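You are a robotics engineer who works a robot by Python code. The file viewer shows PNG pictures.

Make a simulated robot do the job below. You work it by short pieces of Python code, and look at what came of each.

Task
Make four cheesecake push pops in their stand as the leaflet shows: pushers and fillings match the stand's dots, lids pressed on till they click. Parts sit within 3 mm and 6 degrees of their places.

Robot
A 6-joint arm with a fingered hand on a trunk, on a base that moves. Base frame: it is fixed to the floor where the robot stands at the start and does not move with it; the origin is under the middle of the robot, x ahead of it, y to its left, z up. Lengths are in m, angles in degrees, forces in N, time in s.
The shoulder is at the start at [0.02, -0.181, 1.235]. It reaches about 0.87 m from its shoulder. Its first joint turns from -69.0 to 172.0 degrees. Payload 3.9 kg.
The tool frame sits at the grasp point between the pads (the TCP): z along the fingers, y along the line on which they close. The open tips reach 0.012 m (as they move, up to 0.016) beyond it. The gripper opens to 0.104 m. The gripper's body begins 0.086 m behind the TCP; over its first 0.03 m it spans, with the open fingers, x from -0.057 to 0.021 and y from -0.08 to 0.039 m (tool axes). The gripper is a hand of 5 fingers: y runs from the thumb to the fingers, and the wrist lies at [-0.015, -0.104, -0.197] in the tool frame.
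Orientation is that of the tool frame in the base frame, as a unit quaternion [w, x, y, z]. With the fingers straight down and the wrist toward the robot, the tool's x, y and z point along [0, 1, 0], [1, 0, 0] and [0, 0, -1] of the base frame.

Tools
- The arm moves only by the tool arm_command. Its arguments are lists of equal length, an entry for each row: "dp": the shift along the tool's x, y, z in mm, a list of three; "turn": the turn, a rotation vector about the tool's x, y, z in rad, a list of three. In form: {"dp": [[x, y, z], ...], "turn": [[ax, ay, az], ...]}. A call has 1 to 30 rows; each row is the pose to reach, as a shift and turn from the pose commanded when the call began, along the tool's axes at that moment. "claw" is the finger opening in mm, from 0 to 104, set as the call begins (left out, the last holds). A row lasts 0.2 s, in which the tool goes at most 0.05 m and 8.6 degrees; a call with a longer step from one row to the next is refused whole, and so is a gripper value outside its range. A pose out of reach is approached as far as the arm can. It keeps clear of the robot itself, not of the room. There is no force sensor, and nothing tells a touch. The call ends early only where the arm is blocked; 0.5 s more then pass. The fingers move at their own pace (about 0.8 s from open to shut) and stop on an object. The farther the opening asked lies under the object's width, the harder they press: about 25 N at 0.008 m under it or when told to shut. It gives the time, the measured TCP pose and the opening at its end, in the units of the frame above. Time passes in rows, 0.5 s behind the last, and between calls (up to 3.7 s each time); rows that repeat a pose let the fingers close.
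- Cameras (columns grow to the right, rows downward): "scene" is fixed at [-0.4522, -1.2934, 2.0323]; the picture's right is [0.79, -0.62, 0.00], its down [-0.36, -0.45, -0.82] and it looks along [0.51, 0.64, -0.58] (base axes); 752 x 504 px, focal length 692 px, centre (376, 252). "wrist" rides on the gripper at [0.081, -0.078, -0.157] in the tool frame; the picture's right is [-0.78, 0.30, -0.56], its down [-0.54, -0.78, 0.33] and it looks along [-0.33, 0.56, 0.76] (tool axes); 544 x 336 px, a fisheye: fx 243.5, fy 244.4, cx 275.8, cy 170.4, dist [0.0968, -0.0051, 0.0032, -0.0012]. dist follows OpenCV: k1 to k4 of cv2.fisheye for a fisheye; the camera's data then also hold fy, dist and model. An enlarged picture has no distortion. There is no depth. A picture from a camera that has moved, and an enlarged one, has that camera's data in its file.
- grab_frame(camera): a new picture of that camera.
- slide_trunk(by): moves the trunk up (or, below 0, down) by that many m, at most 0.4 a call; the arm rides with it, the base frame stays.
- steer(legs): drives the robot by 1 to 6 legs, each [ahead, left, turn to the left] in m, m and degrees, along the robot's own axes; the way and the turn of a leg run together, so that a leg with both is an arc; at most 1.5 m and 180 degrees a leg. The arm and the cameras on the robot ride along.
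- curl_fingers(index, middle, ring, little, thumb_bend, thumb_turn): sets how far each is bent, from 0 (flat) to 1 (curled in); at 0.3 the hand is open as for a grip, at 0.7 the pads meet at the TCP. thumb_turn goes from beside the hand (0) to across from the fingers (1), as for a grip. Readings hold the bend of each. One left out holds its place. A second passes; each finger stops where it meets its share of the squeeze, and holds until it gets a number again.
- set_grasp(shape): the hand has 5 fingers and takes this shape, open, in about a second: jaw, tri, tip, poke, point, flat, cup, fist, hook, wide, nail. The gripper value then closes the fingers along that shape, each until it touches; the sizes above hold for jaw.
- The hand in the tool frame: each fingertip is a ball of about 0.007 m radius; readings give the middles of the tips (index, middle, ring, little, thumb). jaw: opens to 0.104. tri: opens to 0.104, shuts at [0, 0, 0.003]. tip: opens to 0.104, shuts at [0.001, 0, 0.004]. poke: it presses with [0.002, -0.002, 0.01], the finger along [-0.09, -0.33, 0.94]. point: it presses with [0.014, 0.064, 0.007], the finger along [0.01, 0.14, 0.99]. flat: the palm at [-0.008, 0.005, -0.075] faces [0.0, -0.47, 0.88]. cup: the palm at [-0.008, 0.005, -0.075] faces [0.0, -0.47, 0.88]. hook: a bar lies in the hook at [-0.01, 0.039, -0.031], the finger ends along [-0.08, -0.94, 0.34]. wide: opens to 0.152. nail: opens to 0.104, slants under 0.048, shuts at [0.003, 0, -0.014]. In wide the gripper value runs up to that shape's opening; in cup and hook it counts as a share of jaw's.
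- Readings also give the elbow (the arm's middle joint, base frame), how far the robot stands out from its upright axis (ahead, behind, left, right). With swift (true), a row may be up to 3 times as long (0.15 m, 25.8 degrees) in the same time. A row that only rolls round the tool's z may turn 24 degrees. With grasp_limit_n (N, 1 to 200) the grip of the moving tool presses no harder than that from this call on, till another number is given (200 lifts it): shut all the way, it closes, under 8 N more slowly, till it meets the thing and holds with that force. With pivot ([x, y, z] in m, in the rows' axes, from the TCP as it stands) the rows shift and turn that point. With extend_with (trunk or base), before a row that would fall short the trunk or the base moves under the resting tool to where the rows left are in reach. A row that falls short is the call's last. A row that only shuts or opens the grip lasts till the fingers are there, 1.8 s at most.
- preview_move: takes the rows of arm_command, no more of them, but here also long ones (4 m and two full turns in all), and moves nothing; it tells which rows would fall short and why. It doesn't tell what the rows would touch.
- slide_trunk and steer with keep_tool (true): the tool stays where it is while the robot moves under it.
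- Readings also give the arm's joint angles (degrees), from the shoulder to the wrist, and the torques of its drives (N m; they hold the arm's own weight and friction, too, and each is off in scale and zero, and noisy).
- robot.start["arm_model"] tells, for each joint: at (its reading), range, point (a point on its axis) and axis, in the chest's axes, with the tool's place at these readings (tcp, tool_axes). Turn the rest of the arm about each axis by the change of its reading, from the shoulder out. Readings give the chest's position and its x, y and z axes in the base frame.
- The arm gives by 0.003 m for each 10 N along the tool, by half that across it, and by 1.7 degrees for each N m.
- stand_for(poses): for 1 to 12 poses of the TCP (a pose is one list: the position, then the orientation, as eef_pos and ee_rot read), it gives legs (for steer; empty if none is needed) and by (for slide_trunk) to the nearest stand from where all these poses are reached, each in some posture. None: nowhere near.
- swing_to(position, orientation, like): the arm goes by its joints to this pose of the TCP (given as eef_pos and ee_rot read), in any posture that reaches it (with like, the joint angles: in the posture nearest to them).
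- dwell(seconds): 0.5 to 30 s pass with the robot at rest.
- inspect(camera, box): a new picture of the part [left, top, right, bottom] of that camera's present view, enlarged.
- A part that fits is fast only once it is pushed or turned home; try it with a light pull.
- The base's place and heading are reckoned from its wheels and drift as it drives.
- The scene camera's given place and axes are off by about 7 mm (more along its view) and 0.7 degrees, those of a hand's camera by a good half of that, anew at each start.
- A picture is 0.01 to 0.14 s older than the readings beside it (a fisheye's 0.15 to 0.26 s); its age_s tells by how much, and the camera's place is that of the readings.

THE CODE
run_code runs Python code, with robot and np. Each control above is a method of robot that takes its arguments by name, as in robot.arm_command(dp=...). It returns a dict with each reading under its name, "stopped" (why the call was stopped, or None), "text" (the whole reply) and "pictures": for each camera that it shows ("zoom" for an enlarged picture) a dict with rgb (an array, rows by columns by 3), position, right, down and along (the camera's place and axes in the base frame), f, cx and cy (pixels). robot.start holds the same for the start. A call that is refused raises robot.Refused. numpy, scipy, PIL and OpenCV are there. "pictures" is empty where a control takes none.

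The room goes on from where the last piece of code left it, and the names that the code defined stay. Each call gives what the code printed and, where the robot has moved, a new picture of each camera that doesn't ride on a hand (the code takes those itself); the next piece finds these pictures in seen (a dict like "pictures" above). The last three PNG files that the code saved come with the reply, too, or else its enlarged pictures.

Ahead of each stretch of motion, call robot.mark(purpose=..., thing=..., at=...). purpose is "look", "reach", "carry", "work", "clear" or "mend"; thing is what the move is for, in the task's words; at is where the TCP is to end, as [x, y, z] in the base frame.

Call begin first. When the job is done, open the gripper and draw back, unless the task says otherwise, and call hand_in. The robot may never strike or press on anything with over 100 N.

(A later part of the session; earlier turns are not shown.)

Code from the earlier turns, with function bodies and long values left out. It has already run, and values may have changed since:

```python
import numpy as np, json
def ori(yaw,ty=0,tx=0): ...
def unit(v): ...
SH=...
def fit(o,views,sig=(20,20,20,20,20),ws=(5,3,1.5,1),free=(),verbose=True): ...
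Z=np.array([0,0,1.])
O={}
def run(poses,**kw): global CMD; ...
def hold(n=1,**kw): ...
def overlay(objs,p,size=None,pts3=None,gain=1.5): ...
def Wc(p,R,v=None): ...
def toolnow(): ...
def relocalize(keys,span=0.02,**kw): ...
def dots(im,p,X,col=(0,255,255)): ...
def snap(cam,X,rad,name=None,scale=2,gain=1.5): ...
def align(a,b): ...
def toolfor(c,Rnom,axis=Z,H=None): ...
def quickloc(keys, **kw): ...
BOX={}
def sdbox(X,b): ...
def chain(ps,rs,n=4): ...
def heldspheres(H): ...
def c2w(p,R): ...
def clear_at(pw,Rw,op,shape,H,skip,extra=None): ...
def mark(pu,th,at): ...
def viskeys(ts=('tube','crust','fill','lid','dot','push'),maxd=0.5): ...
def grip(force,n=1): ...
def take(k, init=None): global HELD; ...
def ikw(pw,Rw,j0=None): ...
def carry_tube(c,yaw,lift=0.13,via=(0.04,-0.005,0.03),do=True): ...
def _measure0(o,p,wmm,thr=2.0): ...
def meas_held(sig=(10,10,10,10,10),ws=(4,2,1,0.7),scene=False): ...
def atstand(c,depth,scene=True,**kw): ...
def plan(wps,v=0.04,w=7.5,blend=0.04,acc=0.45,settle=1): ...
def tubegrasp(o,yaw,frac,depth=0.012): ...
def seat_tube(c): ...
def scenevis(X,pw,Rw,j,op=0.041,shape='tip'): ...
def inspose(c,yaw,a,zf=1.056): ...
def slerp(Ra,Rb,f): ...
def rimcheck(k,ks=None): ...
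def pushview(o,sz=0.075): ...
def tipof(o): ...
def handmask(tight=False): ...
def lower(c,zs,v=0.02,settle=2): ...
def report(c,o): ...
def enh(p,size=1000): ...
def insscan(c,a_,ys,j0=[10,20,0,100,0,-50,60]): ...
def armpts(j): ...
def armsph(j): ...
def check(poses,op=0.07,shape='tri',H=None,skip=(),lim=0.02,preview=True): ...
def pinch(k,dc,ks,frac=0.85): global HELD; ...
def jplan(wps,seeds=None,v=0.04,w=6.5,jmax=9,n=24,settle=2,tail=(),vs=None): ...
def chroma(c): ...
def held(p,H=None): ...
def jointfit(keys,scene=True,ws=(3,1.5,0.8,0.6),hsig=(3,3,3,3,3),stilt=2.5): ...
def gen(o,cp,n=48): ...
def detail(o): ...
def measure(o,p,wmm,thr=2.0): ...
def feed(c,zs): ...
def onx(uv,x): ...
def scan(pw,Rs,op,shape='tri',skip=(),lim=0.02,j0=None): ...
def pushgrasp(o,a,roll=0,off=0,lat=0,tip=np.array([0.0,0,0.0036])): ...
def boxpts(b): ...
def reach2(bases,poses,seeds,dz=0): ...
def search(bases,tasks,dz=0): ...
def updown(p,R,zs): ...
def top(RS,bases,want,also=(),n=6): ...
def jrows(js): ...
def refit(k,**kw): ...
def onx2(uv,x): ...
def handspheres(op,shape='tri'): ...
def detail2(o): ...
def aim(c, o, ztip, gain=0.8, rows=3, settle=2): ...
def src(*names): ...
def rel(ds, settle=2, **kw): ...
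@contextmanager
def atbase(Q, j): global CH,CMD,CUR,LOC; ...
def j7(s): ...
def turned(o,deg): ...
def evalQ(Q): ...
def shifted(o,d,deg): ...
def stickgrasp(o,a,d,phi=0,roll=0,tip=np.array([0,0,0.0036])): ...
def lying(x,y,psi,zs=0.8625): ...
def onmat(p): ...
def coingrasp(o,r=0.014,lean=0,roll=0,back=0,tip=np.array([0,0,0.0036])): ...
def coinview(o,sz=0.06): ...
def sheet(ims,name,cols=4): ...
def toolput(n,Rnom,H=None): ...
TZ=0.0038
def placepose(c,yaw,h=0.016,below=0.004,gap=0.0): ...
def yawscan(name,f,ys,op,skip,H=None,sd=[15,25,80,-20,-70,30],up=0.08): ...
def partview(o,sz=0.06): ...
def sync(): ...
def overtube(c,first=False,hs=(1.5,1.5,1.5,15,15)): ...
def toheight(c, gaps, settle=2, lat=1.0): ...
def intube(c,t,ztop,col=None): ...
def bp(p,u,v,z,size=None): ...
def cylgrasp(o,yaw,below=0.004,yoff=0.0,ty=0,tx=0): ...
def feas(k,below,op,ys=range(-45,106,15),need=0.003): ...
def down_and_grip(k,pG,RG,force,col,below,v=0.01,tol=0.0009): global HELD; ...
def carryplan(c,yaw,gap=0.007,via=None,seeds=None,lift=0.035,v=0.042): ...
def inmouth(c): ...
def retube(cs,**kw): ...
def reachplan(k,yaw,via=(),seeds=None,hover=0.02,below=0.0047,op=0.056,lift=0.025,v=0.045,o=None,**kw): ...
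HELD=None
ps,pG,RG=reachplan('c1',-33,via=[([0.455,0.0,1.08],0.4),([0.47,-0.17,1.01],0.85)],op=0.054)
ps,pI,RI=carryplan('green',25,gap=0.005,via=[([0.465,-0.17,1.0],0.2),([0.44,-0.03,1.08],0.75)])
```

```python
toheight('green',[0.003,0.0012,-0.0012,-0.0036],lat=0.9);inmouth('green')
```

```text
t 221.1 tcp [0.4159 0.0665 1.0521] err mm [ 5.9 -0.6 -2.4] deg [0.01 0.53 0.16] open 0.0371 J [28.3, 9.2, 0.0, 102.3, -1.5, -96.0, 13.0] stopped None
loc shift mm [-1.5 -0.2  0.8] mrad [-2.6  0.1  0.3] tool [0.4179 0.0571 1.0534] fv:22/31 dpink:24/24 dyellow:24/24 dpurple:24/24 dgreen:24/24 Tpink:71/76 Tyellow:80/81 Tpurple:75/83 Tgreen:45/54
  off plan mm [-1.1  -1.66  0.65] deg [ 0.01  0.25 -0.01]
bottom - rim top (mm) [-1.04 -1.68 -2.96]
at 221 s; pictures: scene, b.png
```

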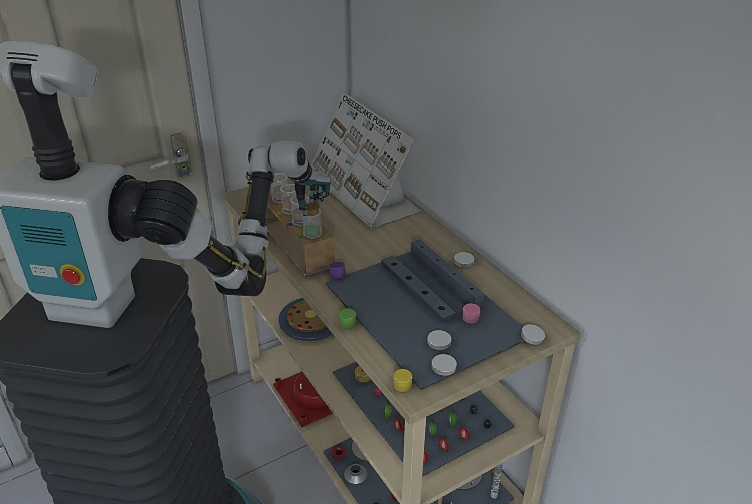

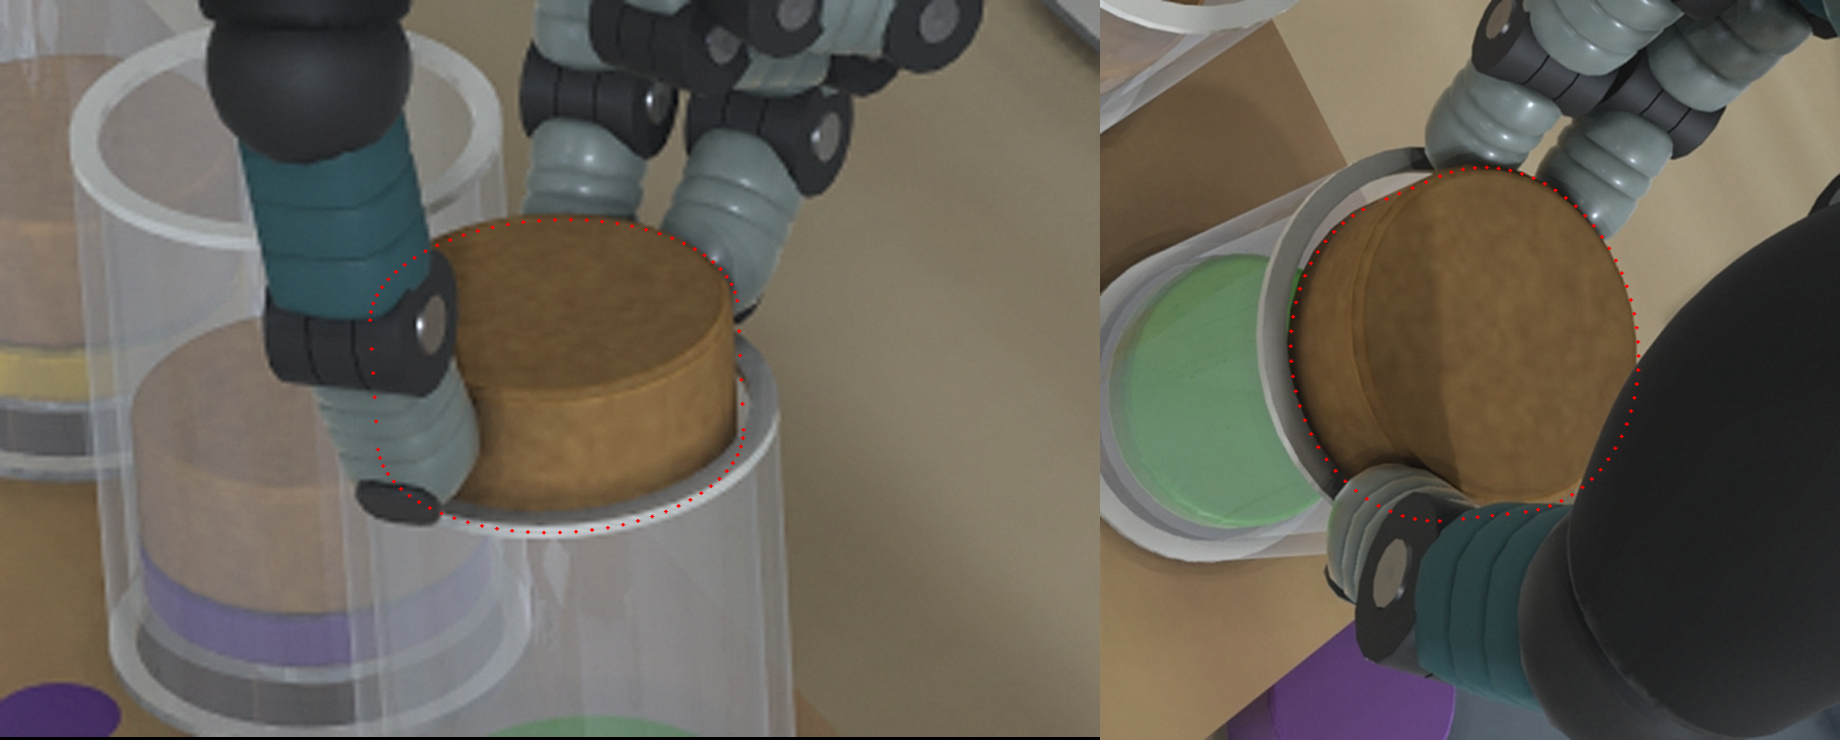

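```python
rel([[0.0005,0.0009,-0.0007]],settle=1);inmouth('green')
mark('clear','crust',toolnow()[0])
hold(2,claw=54);HELD=None
o=intube('green','crust',1.001,'crust')
```

```text
t 221.7 tcp [0.4175 0.0682 1.0509] err mm [ 7.   0.2 -2.9] deg [0.01 0.53 0.16] open 0.0371 J [28.4, 9.0, 0.0, 101.8, -1.7, -95.7, 12.9] stopped None
loc shift mm [-0.5 -0.1  0.9] mrad [-2.2 -0.6 -1.9] tool [0.4185 0.0583 1.0525] fv:22/31 dpink:24/24 dyellow:24/24 dpurple:24/24 dgreen:24/24 Tpink:76/77 Tyellow:80/81 Tpurple:72/80 Tgreen:49/56
  off plan mm [ 0.04  0.29 -0.29] deg [-0.01  0.06  0.01]
bottom - rim top (mm) [-0.52 -0.5  -3.94]
t 223.0 tcp [0.4178 0.0679 1.0509] err mm [ 7.3 -0.1 -2.9] deg [-0.05  0.44  0.16] open 0.0537 J [28.4, 9.0, 0.0, 101.7, -1.6, -95.7, 12.9] stopped None
loc shift mm [0.5 0.8 1. ] mrad [-1.9 -0.7  0.4] tool [0.4193 0.0587 1.0526] fv:17/23 dpink:24/24 dyellow:24/24 dpurple:24/24 dgreen:24/24 Tpink:73/76 Tyellow:80/83 Tpurple:73/84 Tgreen:67/72
  off plan mm [0.82 0.38 0.11] deg [ 0.03 -0.02  0.02]
crust [0.4182 0.0566 1.0017] axis [ 0.004 -0.006  1.   ] inl ['56/56 0.07', '51/56 0.08'] {}
top z 1.0017 off axis [-1.3  0.5] tilt [ 0.2 -0.3]
at 223 s; pictures: scene, b.png
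```

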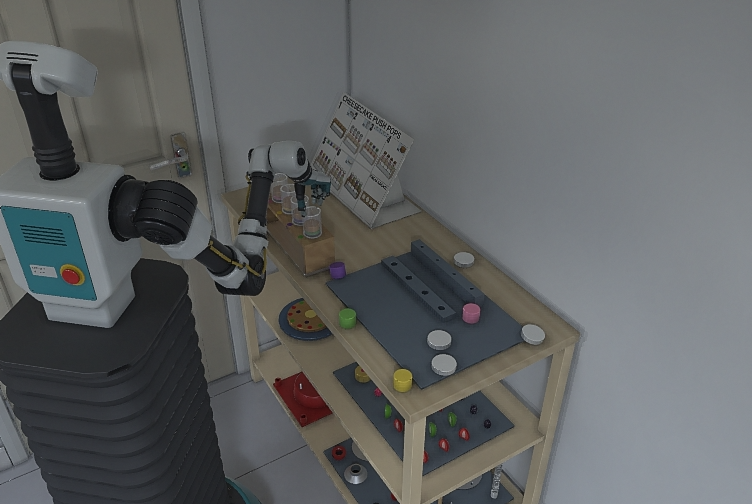

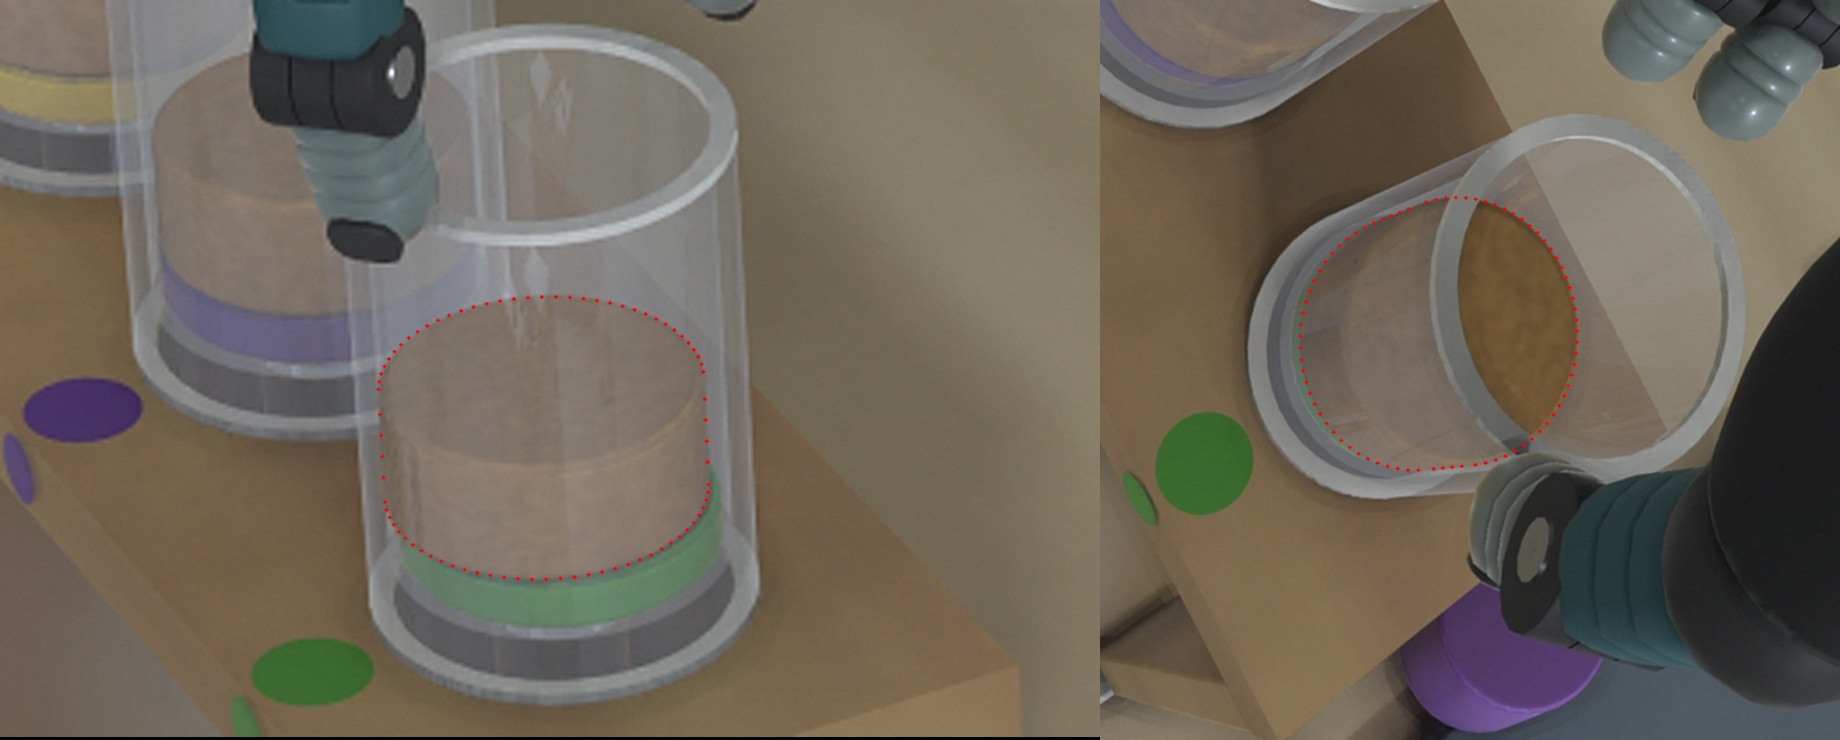

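```python
retube(['pink','yellow','purple','green'])
b=BOX['stand'];E=np.array([b[0]+b[1]@[sx*b[2][0],s,b[2][2]] for sx in(-1,1) for s in np.linspace(-b[2][1],0,30)]+[b[0]+b[1]@[s,-b[2][1],sz*b[2][2]] for sz in(-1,1) for s in np.linspace(-b[2][0],b[2][0],20)]+[b[0]+b[1]@[sx*b[2][0],-b[2][1],s] for sx in(-1,1) for s in np.linspace(-b[2][2],b[2][2],20)])
ps_=snap('scene',[0.43,-0.005,0.925],0.085);pw=snap('wrist',[0.42,0.0,0.94],0.09)
o_=fit(O['fv'],[ps_],sig=(1,1,1,10,10),ws=(2,1,0.6))
sheet([dots(overlay([O['fv']],ps_,1100),ps_,E),dots(overlay([O['fv']],pw,740),pw,E)],'b.png',2)
```

```text
Tpink moved [-0.07 -0.06  0.02] off hole [-0.6 -0.3]
Tyellow moved [-0.11 -0.15  0.12] off hole [ 0.2 -1.5]
Tpurple moved [ 0.3  -0.04  0.02] off hole [0.1 0.6]
Tgreen moved [-0.1   0.    0.01] off hole [0.8 0.1]
fv [ 0.4384 -0.0272  0.8983] axis [0.014 0.235 0.972] inl ['62/62 0.04'] {}
at 223 s; pictures: b.png
```

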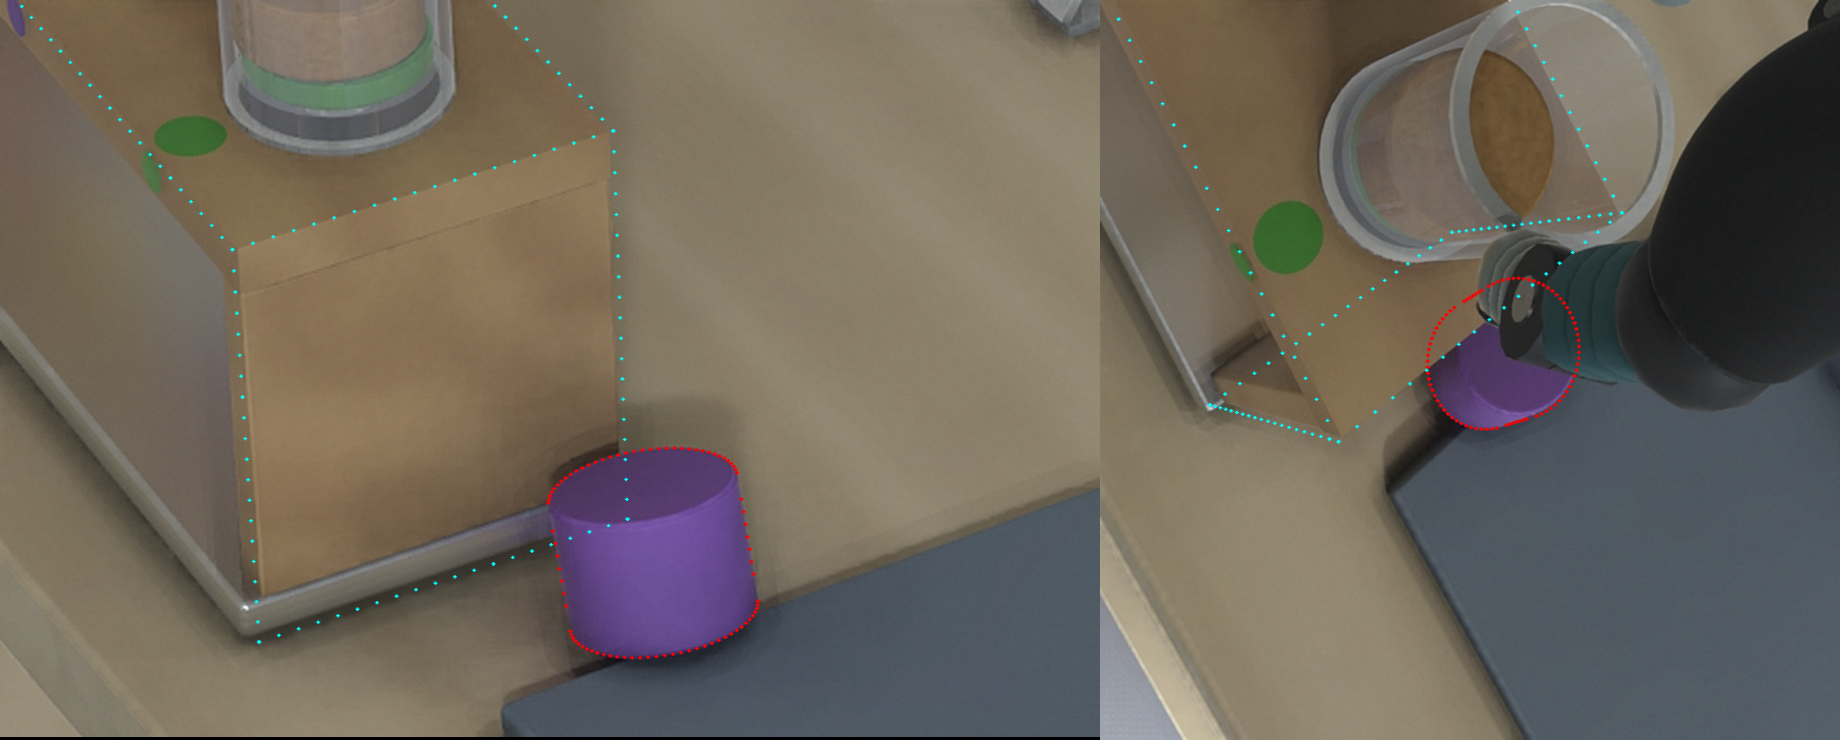

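```python
def leangrasp(o,yaw,f,below=0.009):
    R=ori(yaw);R=align(Z,unit(o['a']*f+Z*(1-f)))@R
    return o['c']-o['a']*below-R@[0,0,TZ],R
for y in(-8,-2,4,10):
    for f in(0,0.25,0.5):
        p,R=leangrasp(O['fv'],y,f);scan(None,{'yaw %d f %.2f'%(y,f):(p,R),'      up':(p+[0,-0.003,0.04],R)},0.054,'tri',('fv','table','mat'),0.025,j7([15,25,100,0,-70,50]))
```

```text
yaw -8 f 0.00 [ 14  12  86 -16 -75  49] 0 {'stand': '18 palm', 'Tgreen': '5 cam'}
      up [ 15  14  93 -14 -82  47] 0 {}
yaw -8 f 0.25 [ 15  11  84 -19 -76  48] 0 {'stand': '13 palm', 'Tgreen': '3 cam'}
      up [ 16  12  90 -17 -83  45] 0 {}
yaw -8 f 0.50 [ 17  10  82 -23 -77  46] 0 {'stand': '8 palm', 'Tpurple': '25 cam', 'Tgreen': '4 cam'}
      up [ 18  11  88 -21 -84  44] 0 {'stand': '24 thumb', 'Tgreen': '22 palm'}
yaw -2 f 0.00 [ 12  14  88 -12 -73  44] 0 {'stand': '15 palm', 'Tgreen': '12 cam'}
      up [ 13  16  94  -9 -80  42] 0 {}
yaw -2 f 0.25 [ 14  12  86 -15 -74  42] 0 {'stand': '10 palm', 'Tgreen': '10 cam'}
      up [ 15  14  92 -13 -81  40] 0 {'stand': '24 index'}
yaw -2 f 0.50 [ 16  11  84 -18 -76  41] 0 {'stand': '6 palm', 'Tgreen': '10 cam'}
      up [ 17  12  90 -17 -82  38] 0 {'stand': '22 index'}
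yaw 4 f 0.00 [ 11  15  90  -7 -71  38] 0 {'stand': '12 index', 'Tgreen': '21 cam'}
      up [ 12  17  96  -5 -78  38] 0 {'stand': '23 index'}
yaw 4 f 0.25 [ 13  14  88 -10 -73  37] 0 {'stand': '8 palm', 'Tgreen': '17 cam'}
      up [ 14  16  94  -8 -80  35] 0 {'stand': '20 index'}
yaw 4 f 0.50 [ 15  12  86 -14 -74  35] 0 {'stand': '3 palm', 'Tgreen': '16 cam'}
      up [ 16  14  92 -12 -81  33] 0 {'stand': '18 index'}
yaw 10 f 0.00 [ 10  17  91  -2 -69  33] 0 {'stand': '9 index'}
      up [ 11  19  97   0 -76  33] 0 {'stand': '18 index'}
yaw 10 f 0.25 [ 12  16  89  -6 -71  31] 0 {'stand': '5 index'}
      up [ 13  18  95  -3 -78  30] 0 {'stand': '17 index'}
yaw 10 f 0.50 [ 14  14  87  -9 -73  29] 0 {'stand': '0 palm', 'Tgreen': '23 cam'}
      up [ 15  16  94  -7 -80  28] 0 {'stand': '15 index'}
at 223 s; pictures: none, as the robot has not moved
```

```python
O['fv']=o_;pG,RG=leangrasp(O['fv'],2,0);t0,R0_=toolnow()
wps=[Wc(t0+[0,-0.002,0.018],R0_,0.02),Wc([0.437,-0.03,1.06],slerp(R0_,RG,0.8)),Wc(pG+[0.001,-0.008,0.11],RG),Wc(pG+[0,-0.003,0.03],RG,0.028)]
ps=plan(wps,v=0.04,settle=2);b=check(ps,0.055,'tri',lim=0.03,skip=('table','mat'))
```

```text
rows 11 ik err 0.0 margin 17 max step [4. 5. 3. 2. 5. 8.] end [ 12.  16.  94.  -7. -77.  39.]
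  near: {'stand': '21mm index r8', 'fv': '18mm thumb r8', 'Tpurple': '20mm index r0', 'Tgreen': '9mm middle r0'}
   every row is in reach
at 223 s; pictures: scene
```

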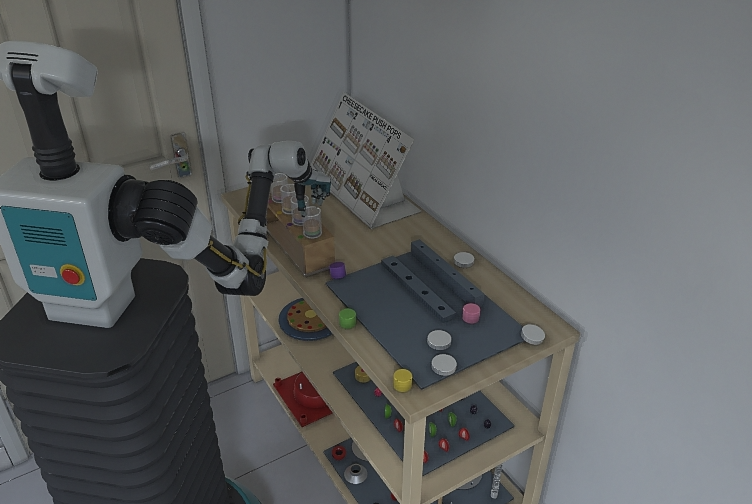

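```python
mark('reach','purple filling',pG)
run(ps)
ks=viskeys(maxd=0.35);print(ks);V=relocalize([k for k in ks if k!='fv'] or ks,span=0.006)
ps_=snap('scene',[0.42,0.0,0.99],0.14);pw=snap('wrist',[0.43,0.0,0.94],0.09)
sheet([overlay([O['fv']],ps_,1100),overlay([O['fv'],O['Tgreen'],O['dgreen']],pw,740)],'b.png',2);print(np.round((toolnow()[0]-pG)*1e3,1))
```

```text
t 225.3 tcp [ 0.4365 -0.023   0.9215] err mm [ 5.4 -0.3 -3.1] deg [-0.12  0.32  0.05] open 0.0538 J [12.5, 16.3, 0.0, 93.9, -7.0, -77.2, 39.1] stopped None
['fv', 'dgreen', 'Tgreen']
coarse [-0.004  0.     0.   ]
loc shift mm [ 1.5 -0.7  0.7] mrad [-0.1  0.1  8.1] tool [ 0.4378 -0.0316  0.923 ] dgreen:24/24 Tgreen:67/79
[-0.5 -2.3 29.6]
at 225 s; pictures: scene, b.png
```

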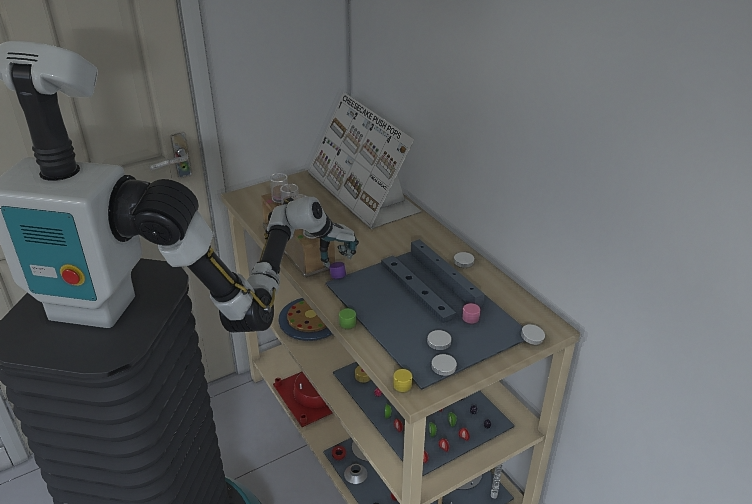

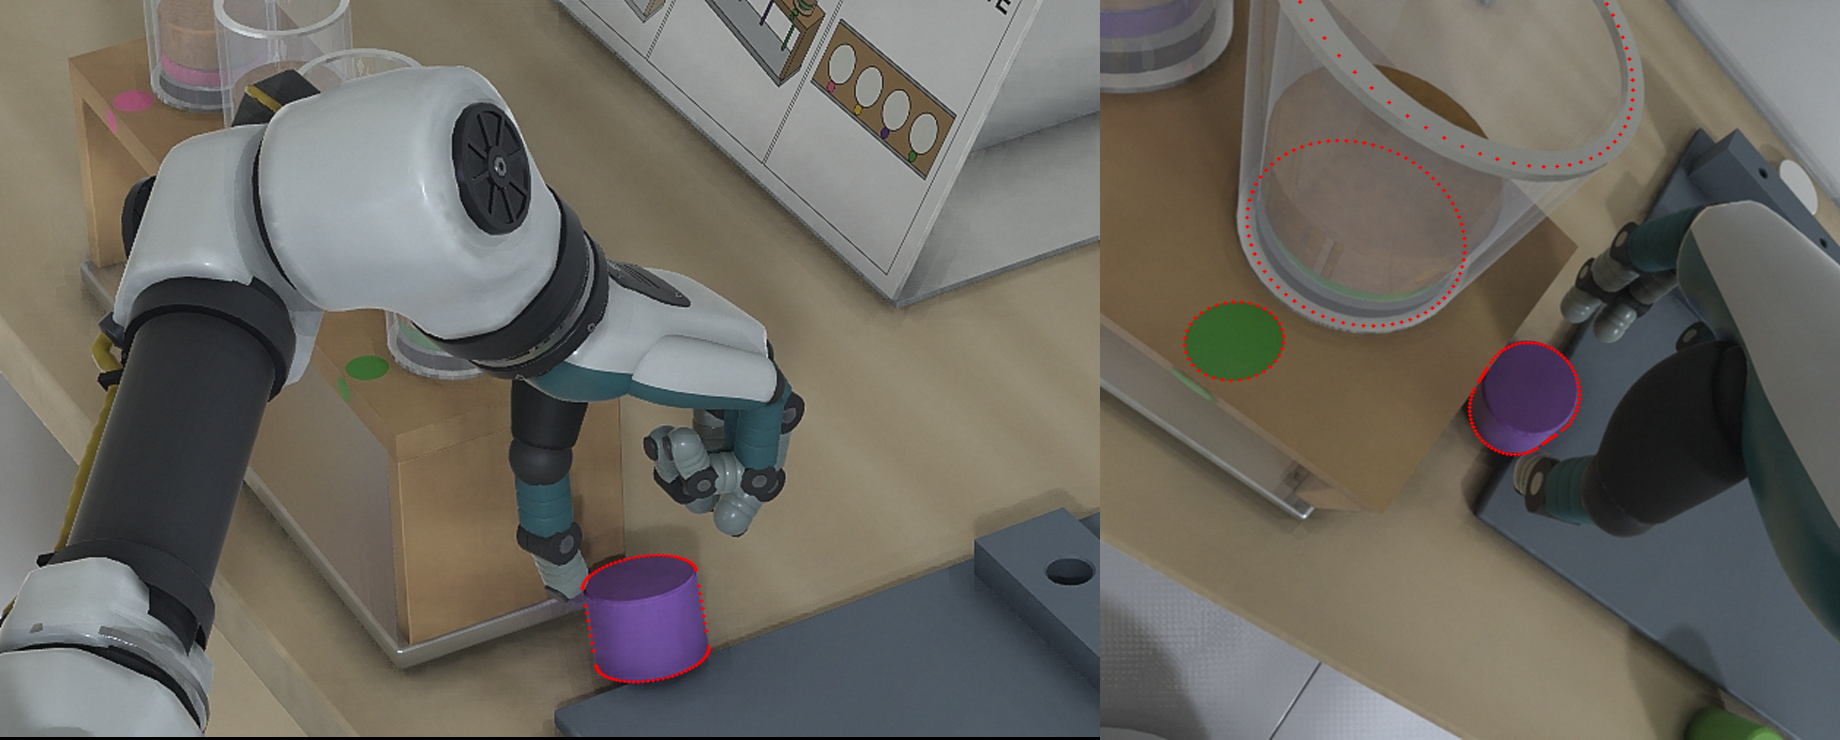

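```python
V=quickloc(['fv','dgreen','Tgreen'])
o=down_and_grip('fv',pG,RG,6,'purple',0.009,v=0.011)
```

```text
loc shift mm [ 1.3 -0.2  0.7] mrad [-2.5 -0.8  0.8] tool [ 0.4371 -0.0321  0.9234] fv:40/51 dgreen:24/24 Tgreen:69/76
  off plan mm [-0.66 -0.5   0.33] deg [-0.14 -0.05 -0.42]
t 226.9 tcp [ 0.4352 -0.0225  0.8913] err mm [ 3.  -2.7 -3.3] deg [-0.15  0.22 -0.09] open 0.0538 J [11.6, 15.1, 0.0, 89.3, -8.4, -71.9, 40.0] stopped None
loc shift mm [-1.   1.4  0.6] mrad [-0.6 -0.8  0.5] tool [ 0.4372 -0.0312  0.8931] fv:25/26 dgreen:24/24
  off plan mm [-1.05 -1.86 -0.25] deg [-0.02 -0.19 -0.11]
left to go mm [1.1 1.9 0.3]
t 228.6 tcp [ 0.4353 -0.0224  0.8913] err mm [ 3.1 -2.6 -3.3] deg [-0.15  0.22 -0.09] open 0.0367 J [11.7, 15.1, 0.0, 89.3, -8.4, -71.9, 40.0] stopped None
held [ 0.4368 -0.0269  0.8983] axis [0.014 0.236 0.972] inl ['13/62 0.16', '48/62 0.07'] {}
held in tool [ 4.26 -0.3  -5.15] [ 0.2352  0.0241 -0.9716]
tips rel. top centre (tool x, y, down) [[4.5, 24.9, 9.0], [-12.8, 24.6, 9.2], [-4.0, -28.1, 7.5]]
at 229 s; pictures: scene, b.png
```

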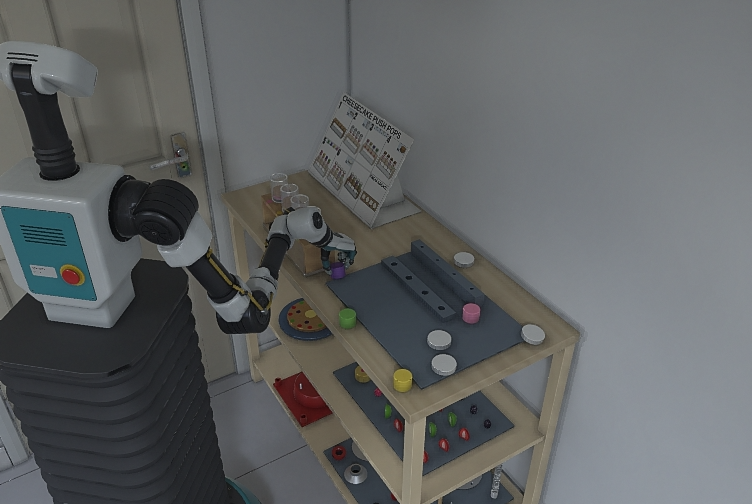

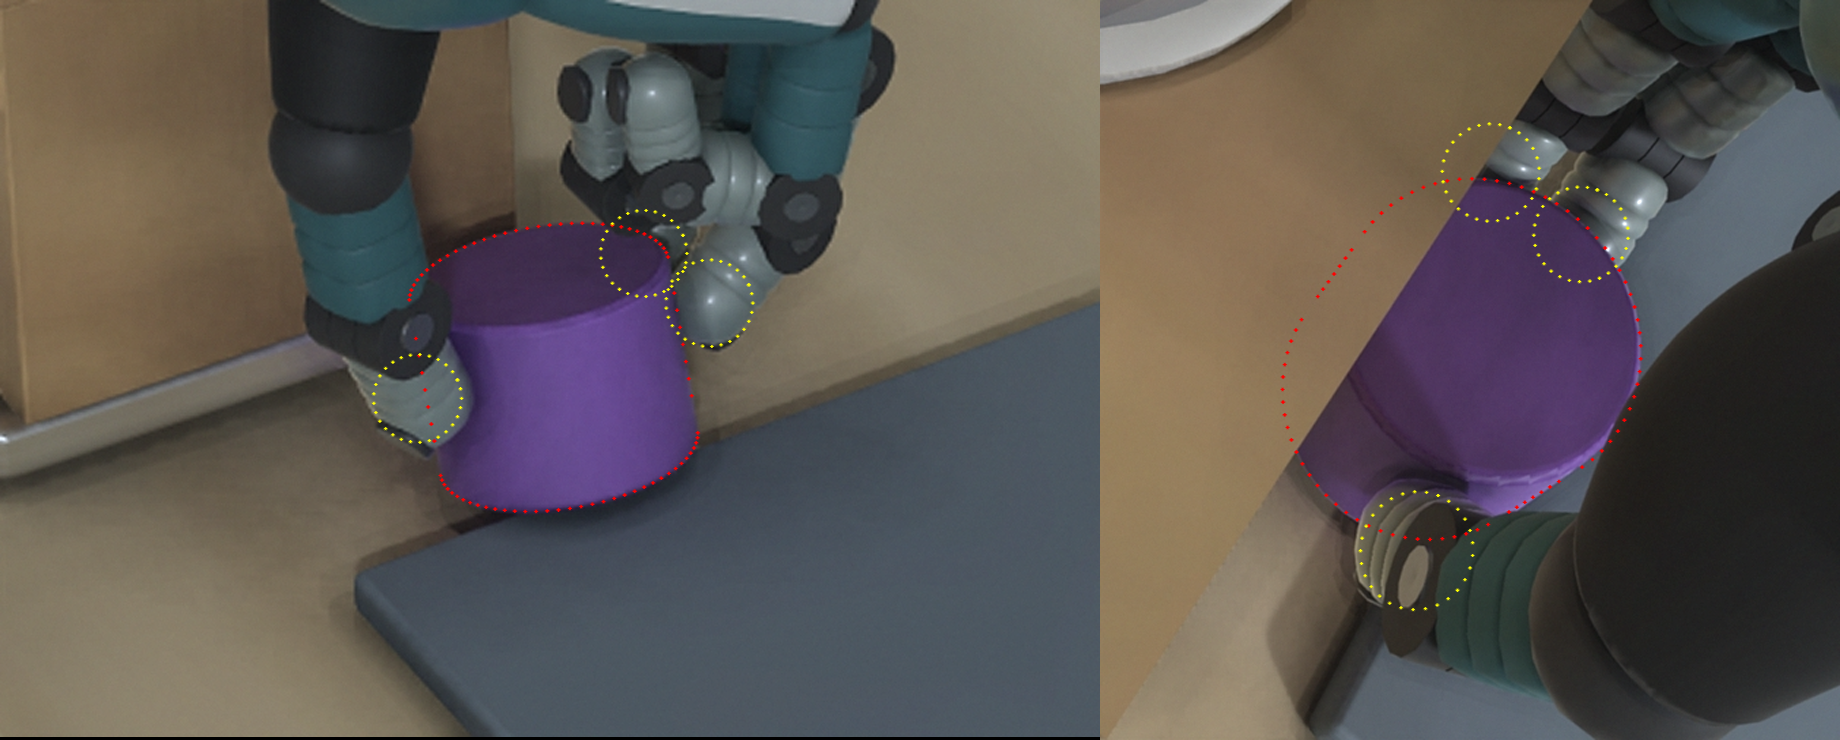

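```python
t0,R0_=toolnow();tc_=O['Tpurple']['c'];h=SH['fill']['h']
pI,RI=toolfor(tc_+[0,0,0.001+h+0.009],ori(18))
wps=[Wc(t0+[0,-0.001,0.02],R0_,0.016),Wc(t0+[0,-0.006,0.14],R0_),Wc([0.435,0.02,1.10],slerp(R0_,RI,0.45)),Wc(pI+[0,-0.008,0.024],RI,0.03),Wc(pI,RI,0.013)]
ps=plan(wps,v=0.04,settle=2);b=check(ps,0.04,'tri',H=HELD,lim=0.03,skip=('table','mat'))
```

```text
rows 16 ik err 0.0 margin 15 max step [4. 3. 4. 3. 6. 2.] end [ 33.   7.  97.   3. -89.  27.]
  near: {'stand': '15mm index r0', 'Tyellow': '26mm held r13', 'Tpurple': '9mm held r13', 'Tgreen': '16mm held r6'}
   every row is in reach
at 229 s; pictures: scene
```

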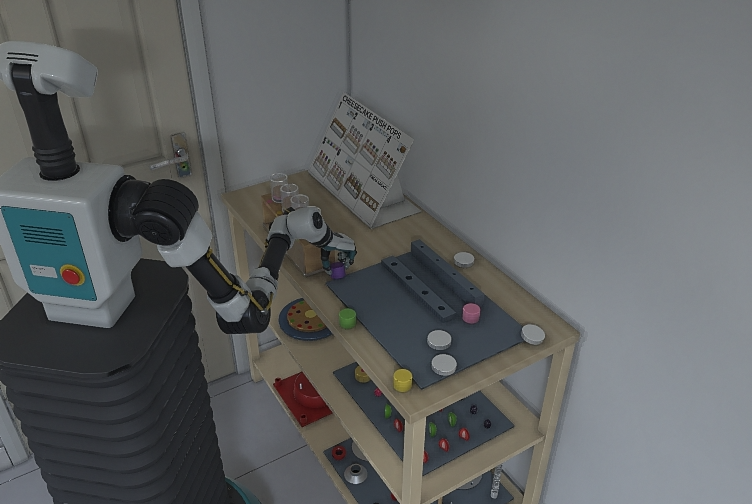

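```python
wps=[Wc(t0+[0,-0.001,0.02],R0_,0.016),Wc(t0+[0,-0.006,0.15],R0_),Wc([0.435,0.01,1.108],slerp(R0_,RI,0.45)),Wc(pI+[0,-0.008,0.024],RI,0.03),Wc(pI,RI,0.013)]
ps=plan(wps,v=0.04,settle=2);b=check(ps,0.04,'tri',H=HELD,lim=0.03,skip=('table','mat'))
mark('carry','purple filling',pI-[0,0,0.02])
run(ps);o,d=overtube('purple',True,hs=(2,2,2,30,30))
```

```text
rows 16 ik err 0.0 margin 14 max step [4. 3. 4. 4. 6. 2.] end [ 33.   7.  97.   3. -89.  27.]
  near: {'stand': '15mm index r0', 'Tyellow': '26mm held r13', 'Tpurple': '9mm held r13', 'Tgreen': '21mm cam r0'}
   every row is in reach
t 232.2 tcp [0.4302 0.1344 1.0724] err mm [ 6.5 -1.9 -3.7] deg [-0.27  0.18  0.26] open 0.0358 J [33.6, 6.5, 0.0, 95.9, 2.7, -89.3, 26.3] stopped None
coarse [-0.002  0.     0.   ]
loc shift mm [-0.2 -0.4  0.1] mrad [ 0.  -0.   0.8] tool [0.4341 0.1262 1.0729] dpink:24/24 dyellow:24/24 dpurple:24/24 dgreen:24/24 Tpink:77/84 Tyellow:78/80 Tpurple:44/48 Tgreen:52/58
  off plan mm [-0.03 -0.01  0.07] deg [-0.   -0.   -0.01]
joint: tool [0.4341 0.1261 1.073 ] dpink:24/24(0.04) dyellow:24/24(0.04) dpurple:24/24(0.03) dgreen:24/24(0.13) Tpink:73/81(0.09) Tyellow:80/80(0.03) Tpurple:44/48(0.04) Tgreen:53/60(0.06) held:40/40(0.09) held:45/45(0.05)
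  held in tool [ 5.57 -0.61 -3.42] [ 0.2095 -0.0051 -0.9778] world axis [-0.0185 -0.0347  0.9992]
bottom - rim top (mm) [2.61 3.56 6.08] tilt deg [-1.1 -2. ]
at 232 s; pictures: scene, b.png
```

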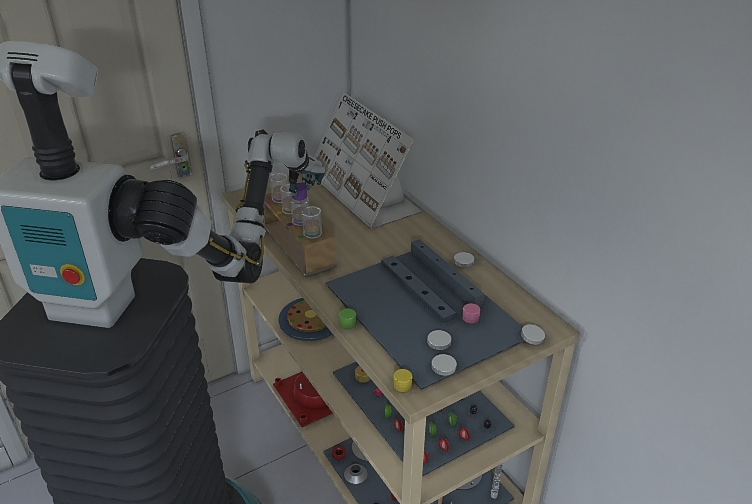

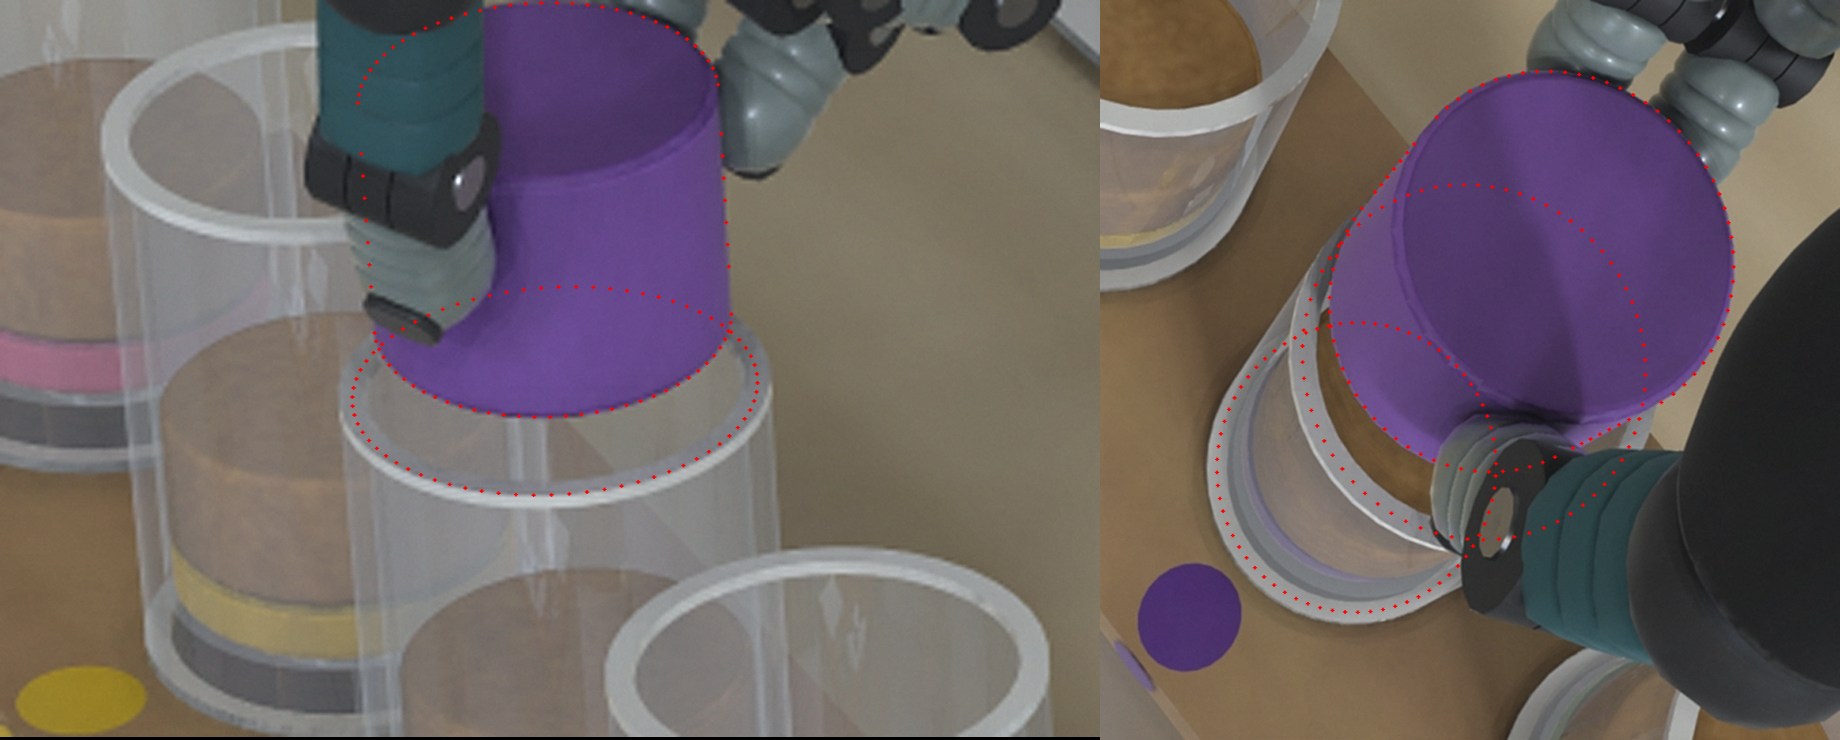

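```python
toheight('purple',[0.0045,0.002],lat=0.85)
o,d=overtube('purple',hs=(1,1,1,8,8))
```

```text
t 233.4 tcp [0.4279 0.1331 1.068 ] err mm [ 5.9 -1.1 -4.1] deg [-0.05 -0.16  0.28] open 0.036 J [34.3, 6.0, 0.0, 94.9, 1.6, -90.8, 25.5] stopped None
  off plan mm [-0.46  0.28  0.83] deg [ 0.12 -0.15 -0.02]
joint: tool [0.4319 0.1243 1.0699] dpink:24/24(0.04) dyellow:24/24(0.05) dpurple:24/24(0.04) dgreen:24/24(0.12) Tpink:79/84(0.07) Tyellow:79/80(0.04) Tpurple:46/46(0.04) Tgreen:48/53(0.06) held:35/39(0.15) held:46/46(0.04)
  held in tool [ 5.8  -0.29 -3.08] [ 0.215  -0.0194 -0.9764] world axis [-0.0179 -0.0011  0.9998]
bottom - rim top (mm) [0.69 1.21 2.56] tilt deg [-1.  -0.1]
at 233 s; pictures: scene, b.png
```

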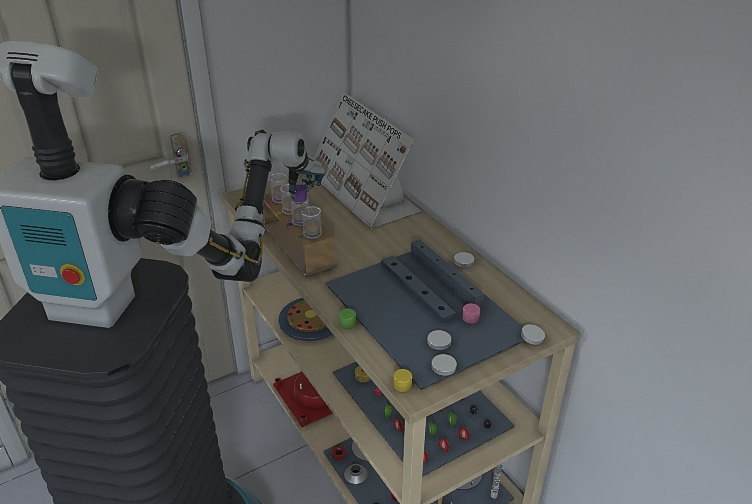

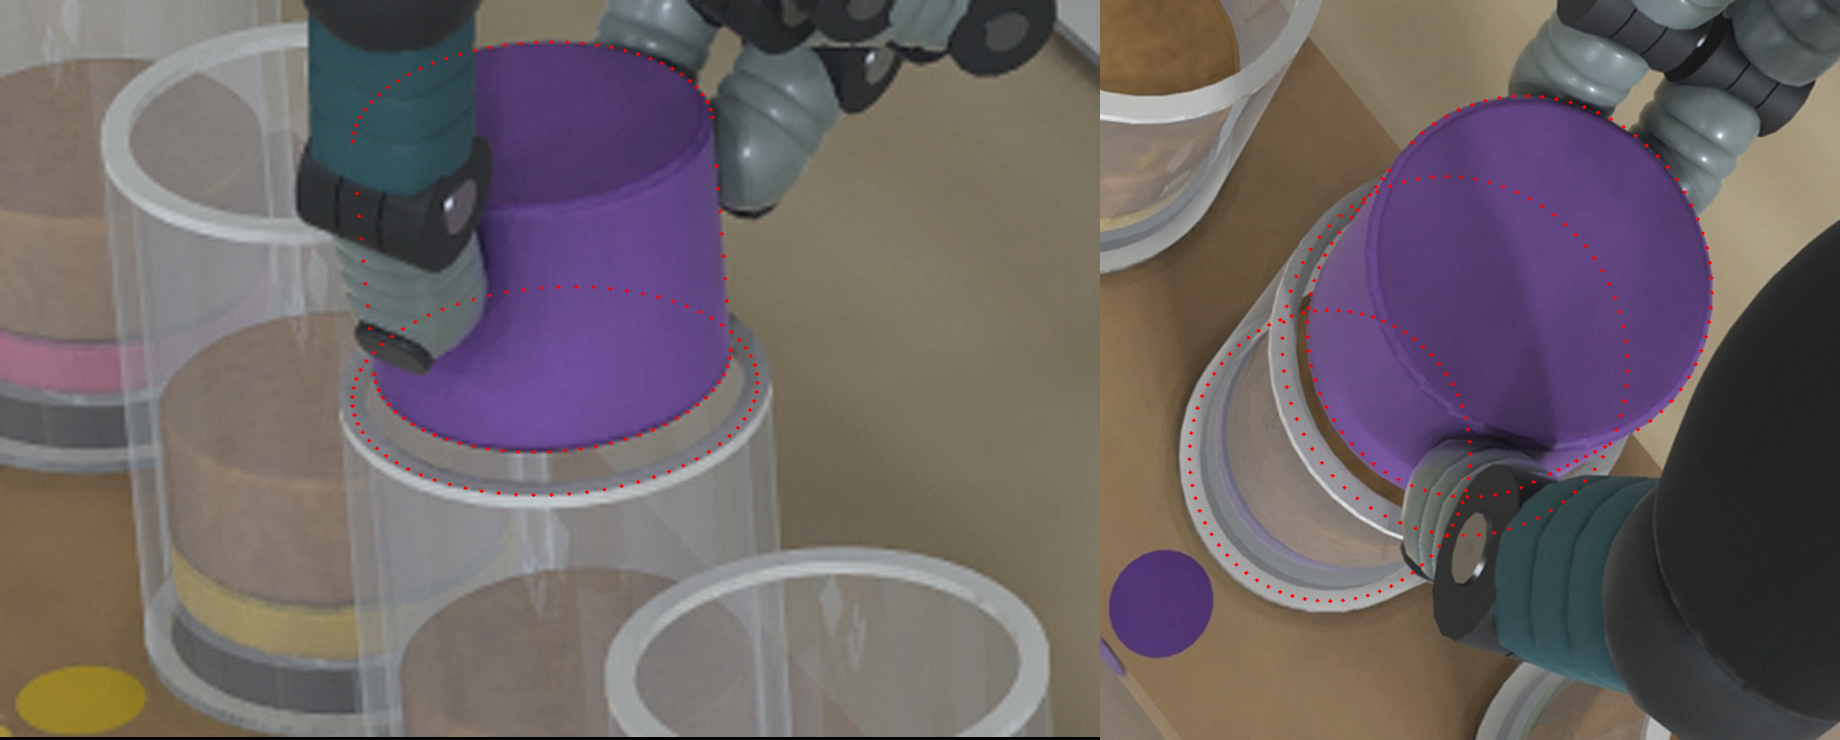

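```python
rel([[-0.0004,-0.0007,-0.0015],[-0.0004,-0.0007,-0.005],[-0.0003,-0.0007,-0.0095],[-0.0002,-0.0007,-0.0145]],settle=2);inmouth('purple')
```

```text
t 234.8 tcp [0.4261 0.1327 1.0531] err mm [ 4.3 -0.8 -4.5] deg [-0.07 -0.01  0.29] open 0.0359 J [32.7, 5.9, 0.0, 94.4, 1.5, -88.7, 25.6] stopped None
loc shift mm [-0.5 -1.7  0.6] mrad [-0.2 -0.6 -0. ] tool [0.431  0.1239 1.0547] dpink:24/24 dyellow:24/24 dpurple:24/24 dgreen:24/24 Tpink:76/81 Tyellow:80/81 Tpurple:46/49 Tgreen:47/50
  off plan mm [-0.71  0.28 -0.71] deg [-0.04  0.02 -0.01]
bottom - rim top (mm) [ -0.23   0.77 -12.66]
at 235 s; pictures: scene, b.png
```

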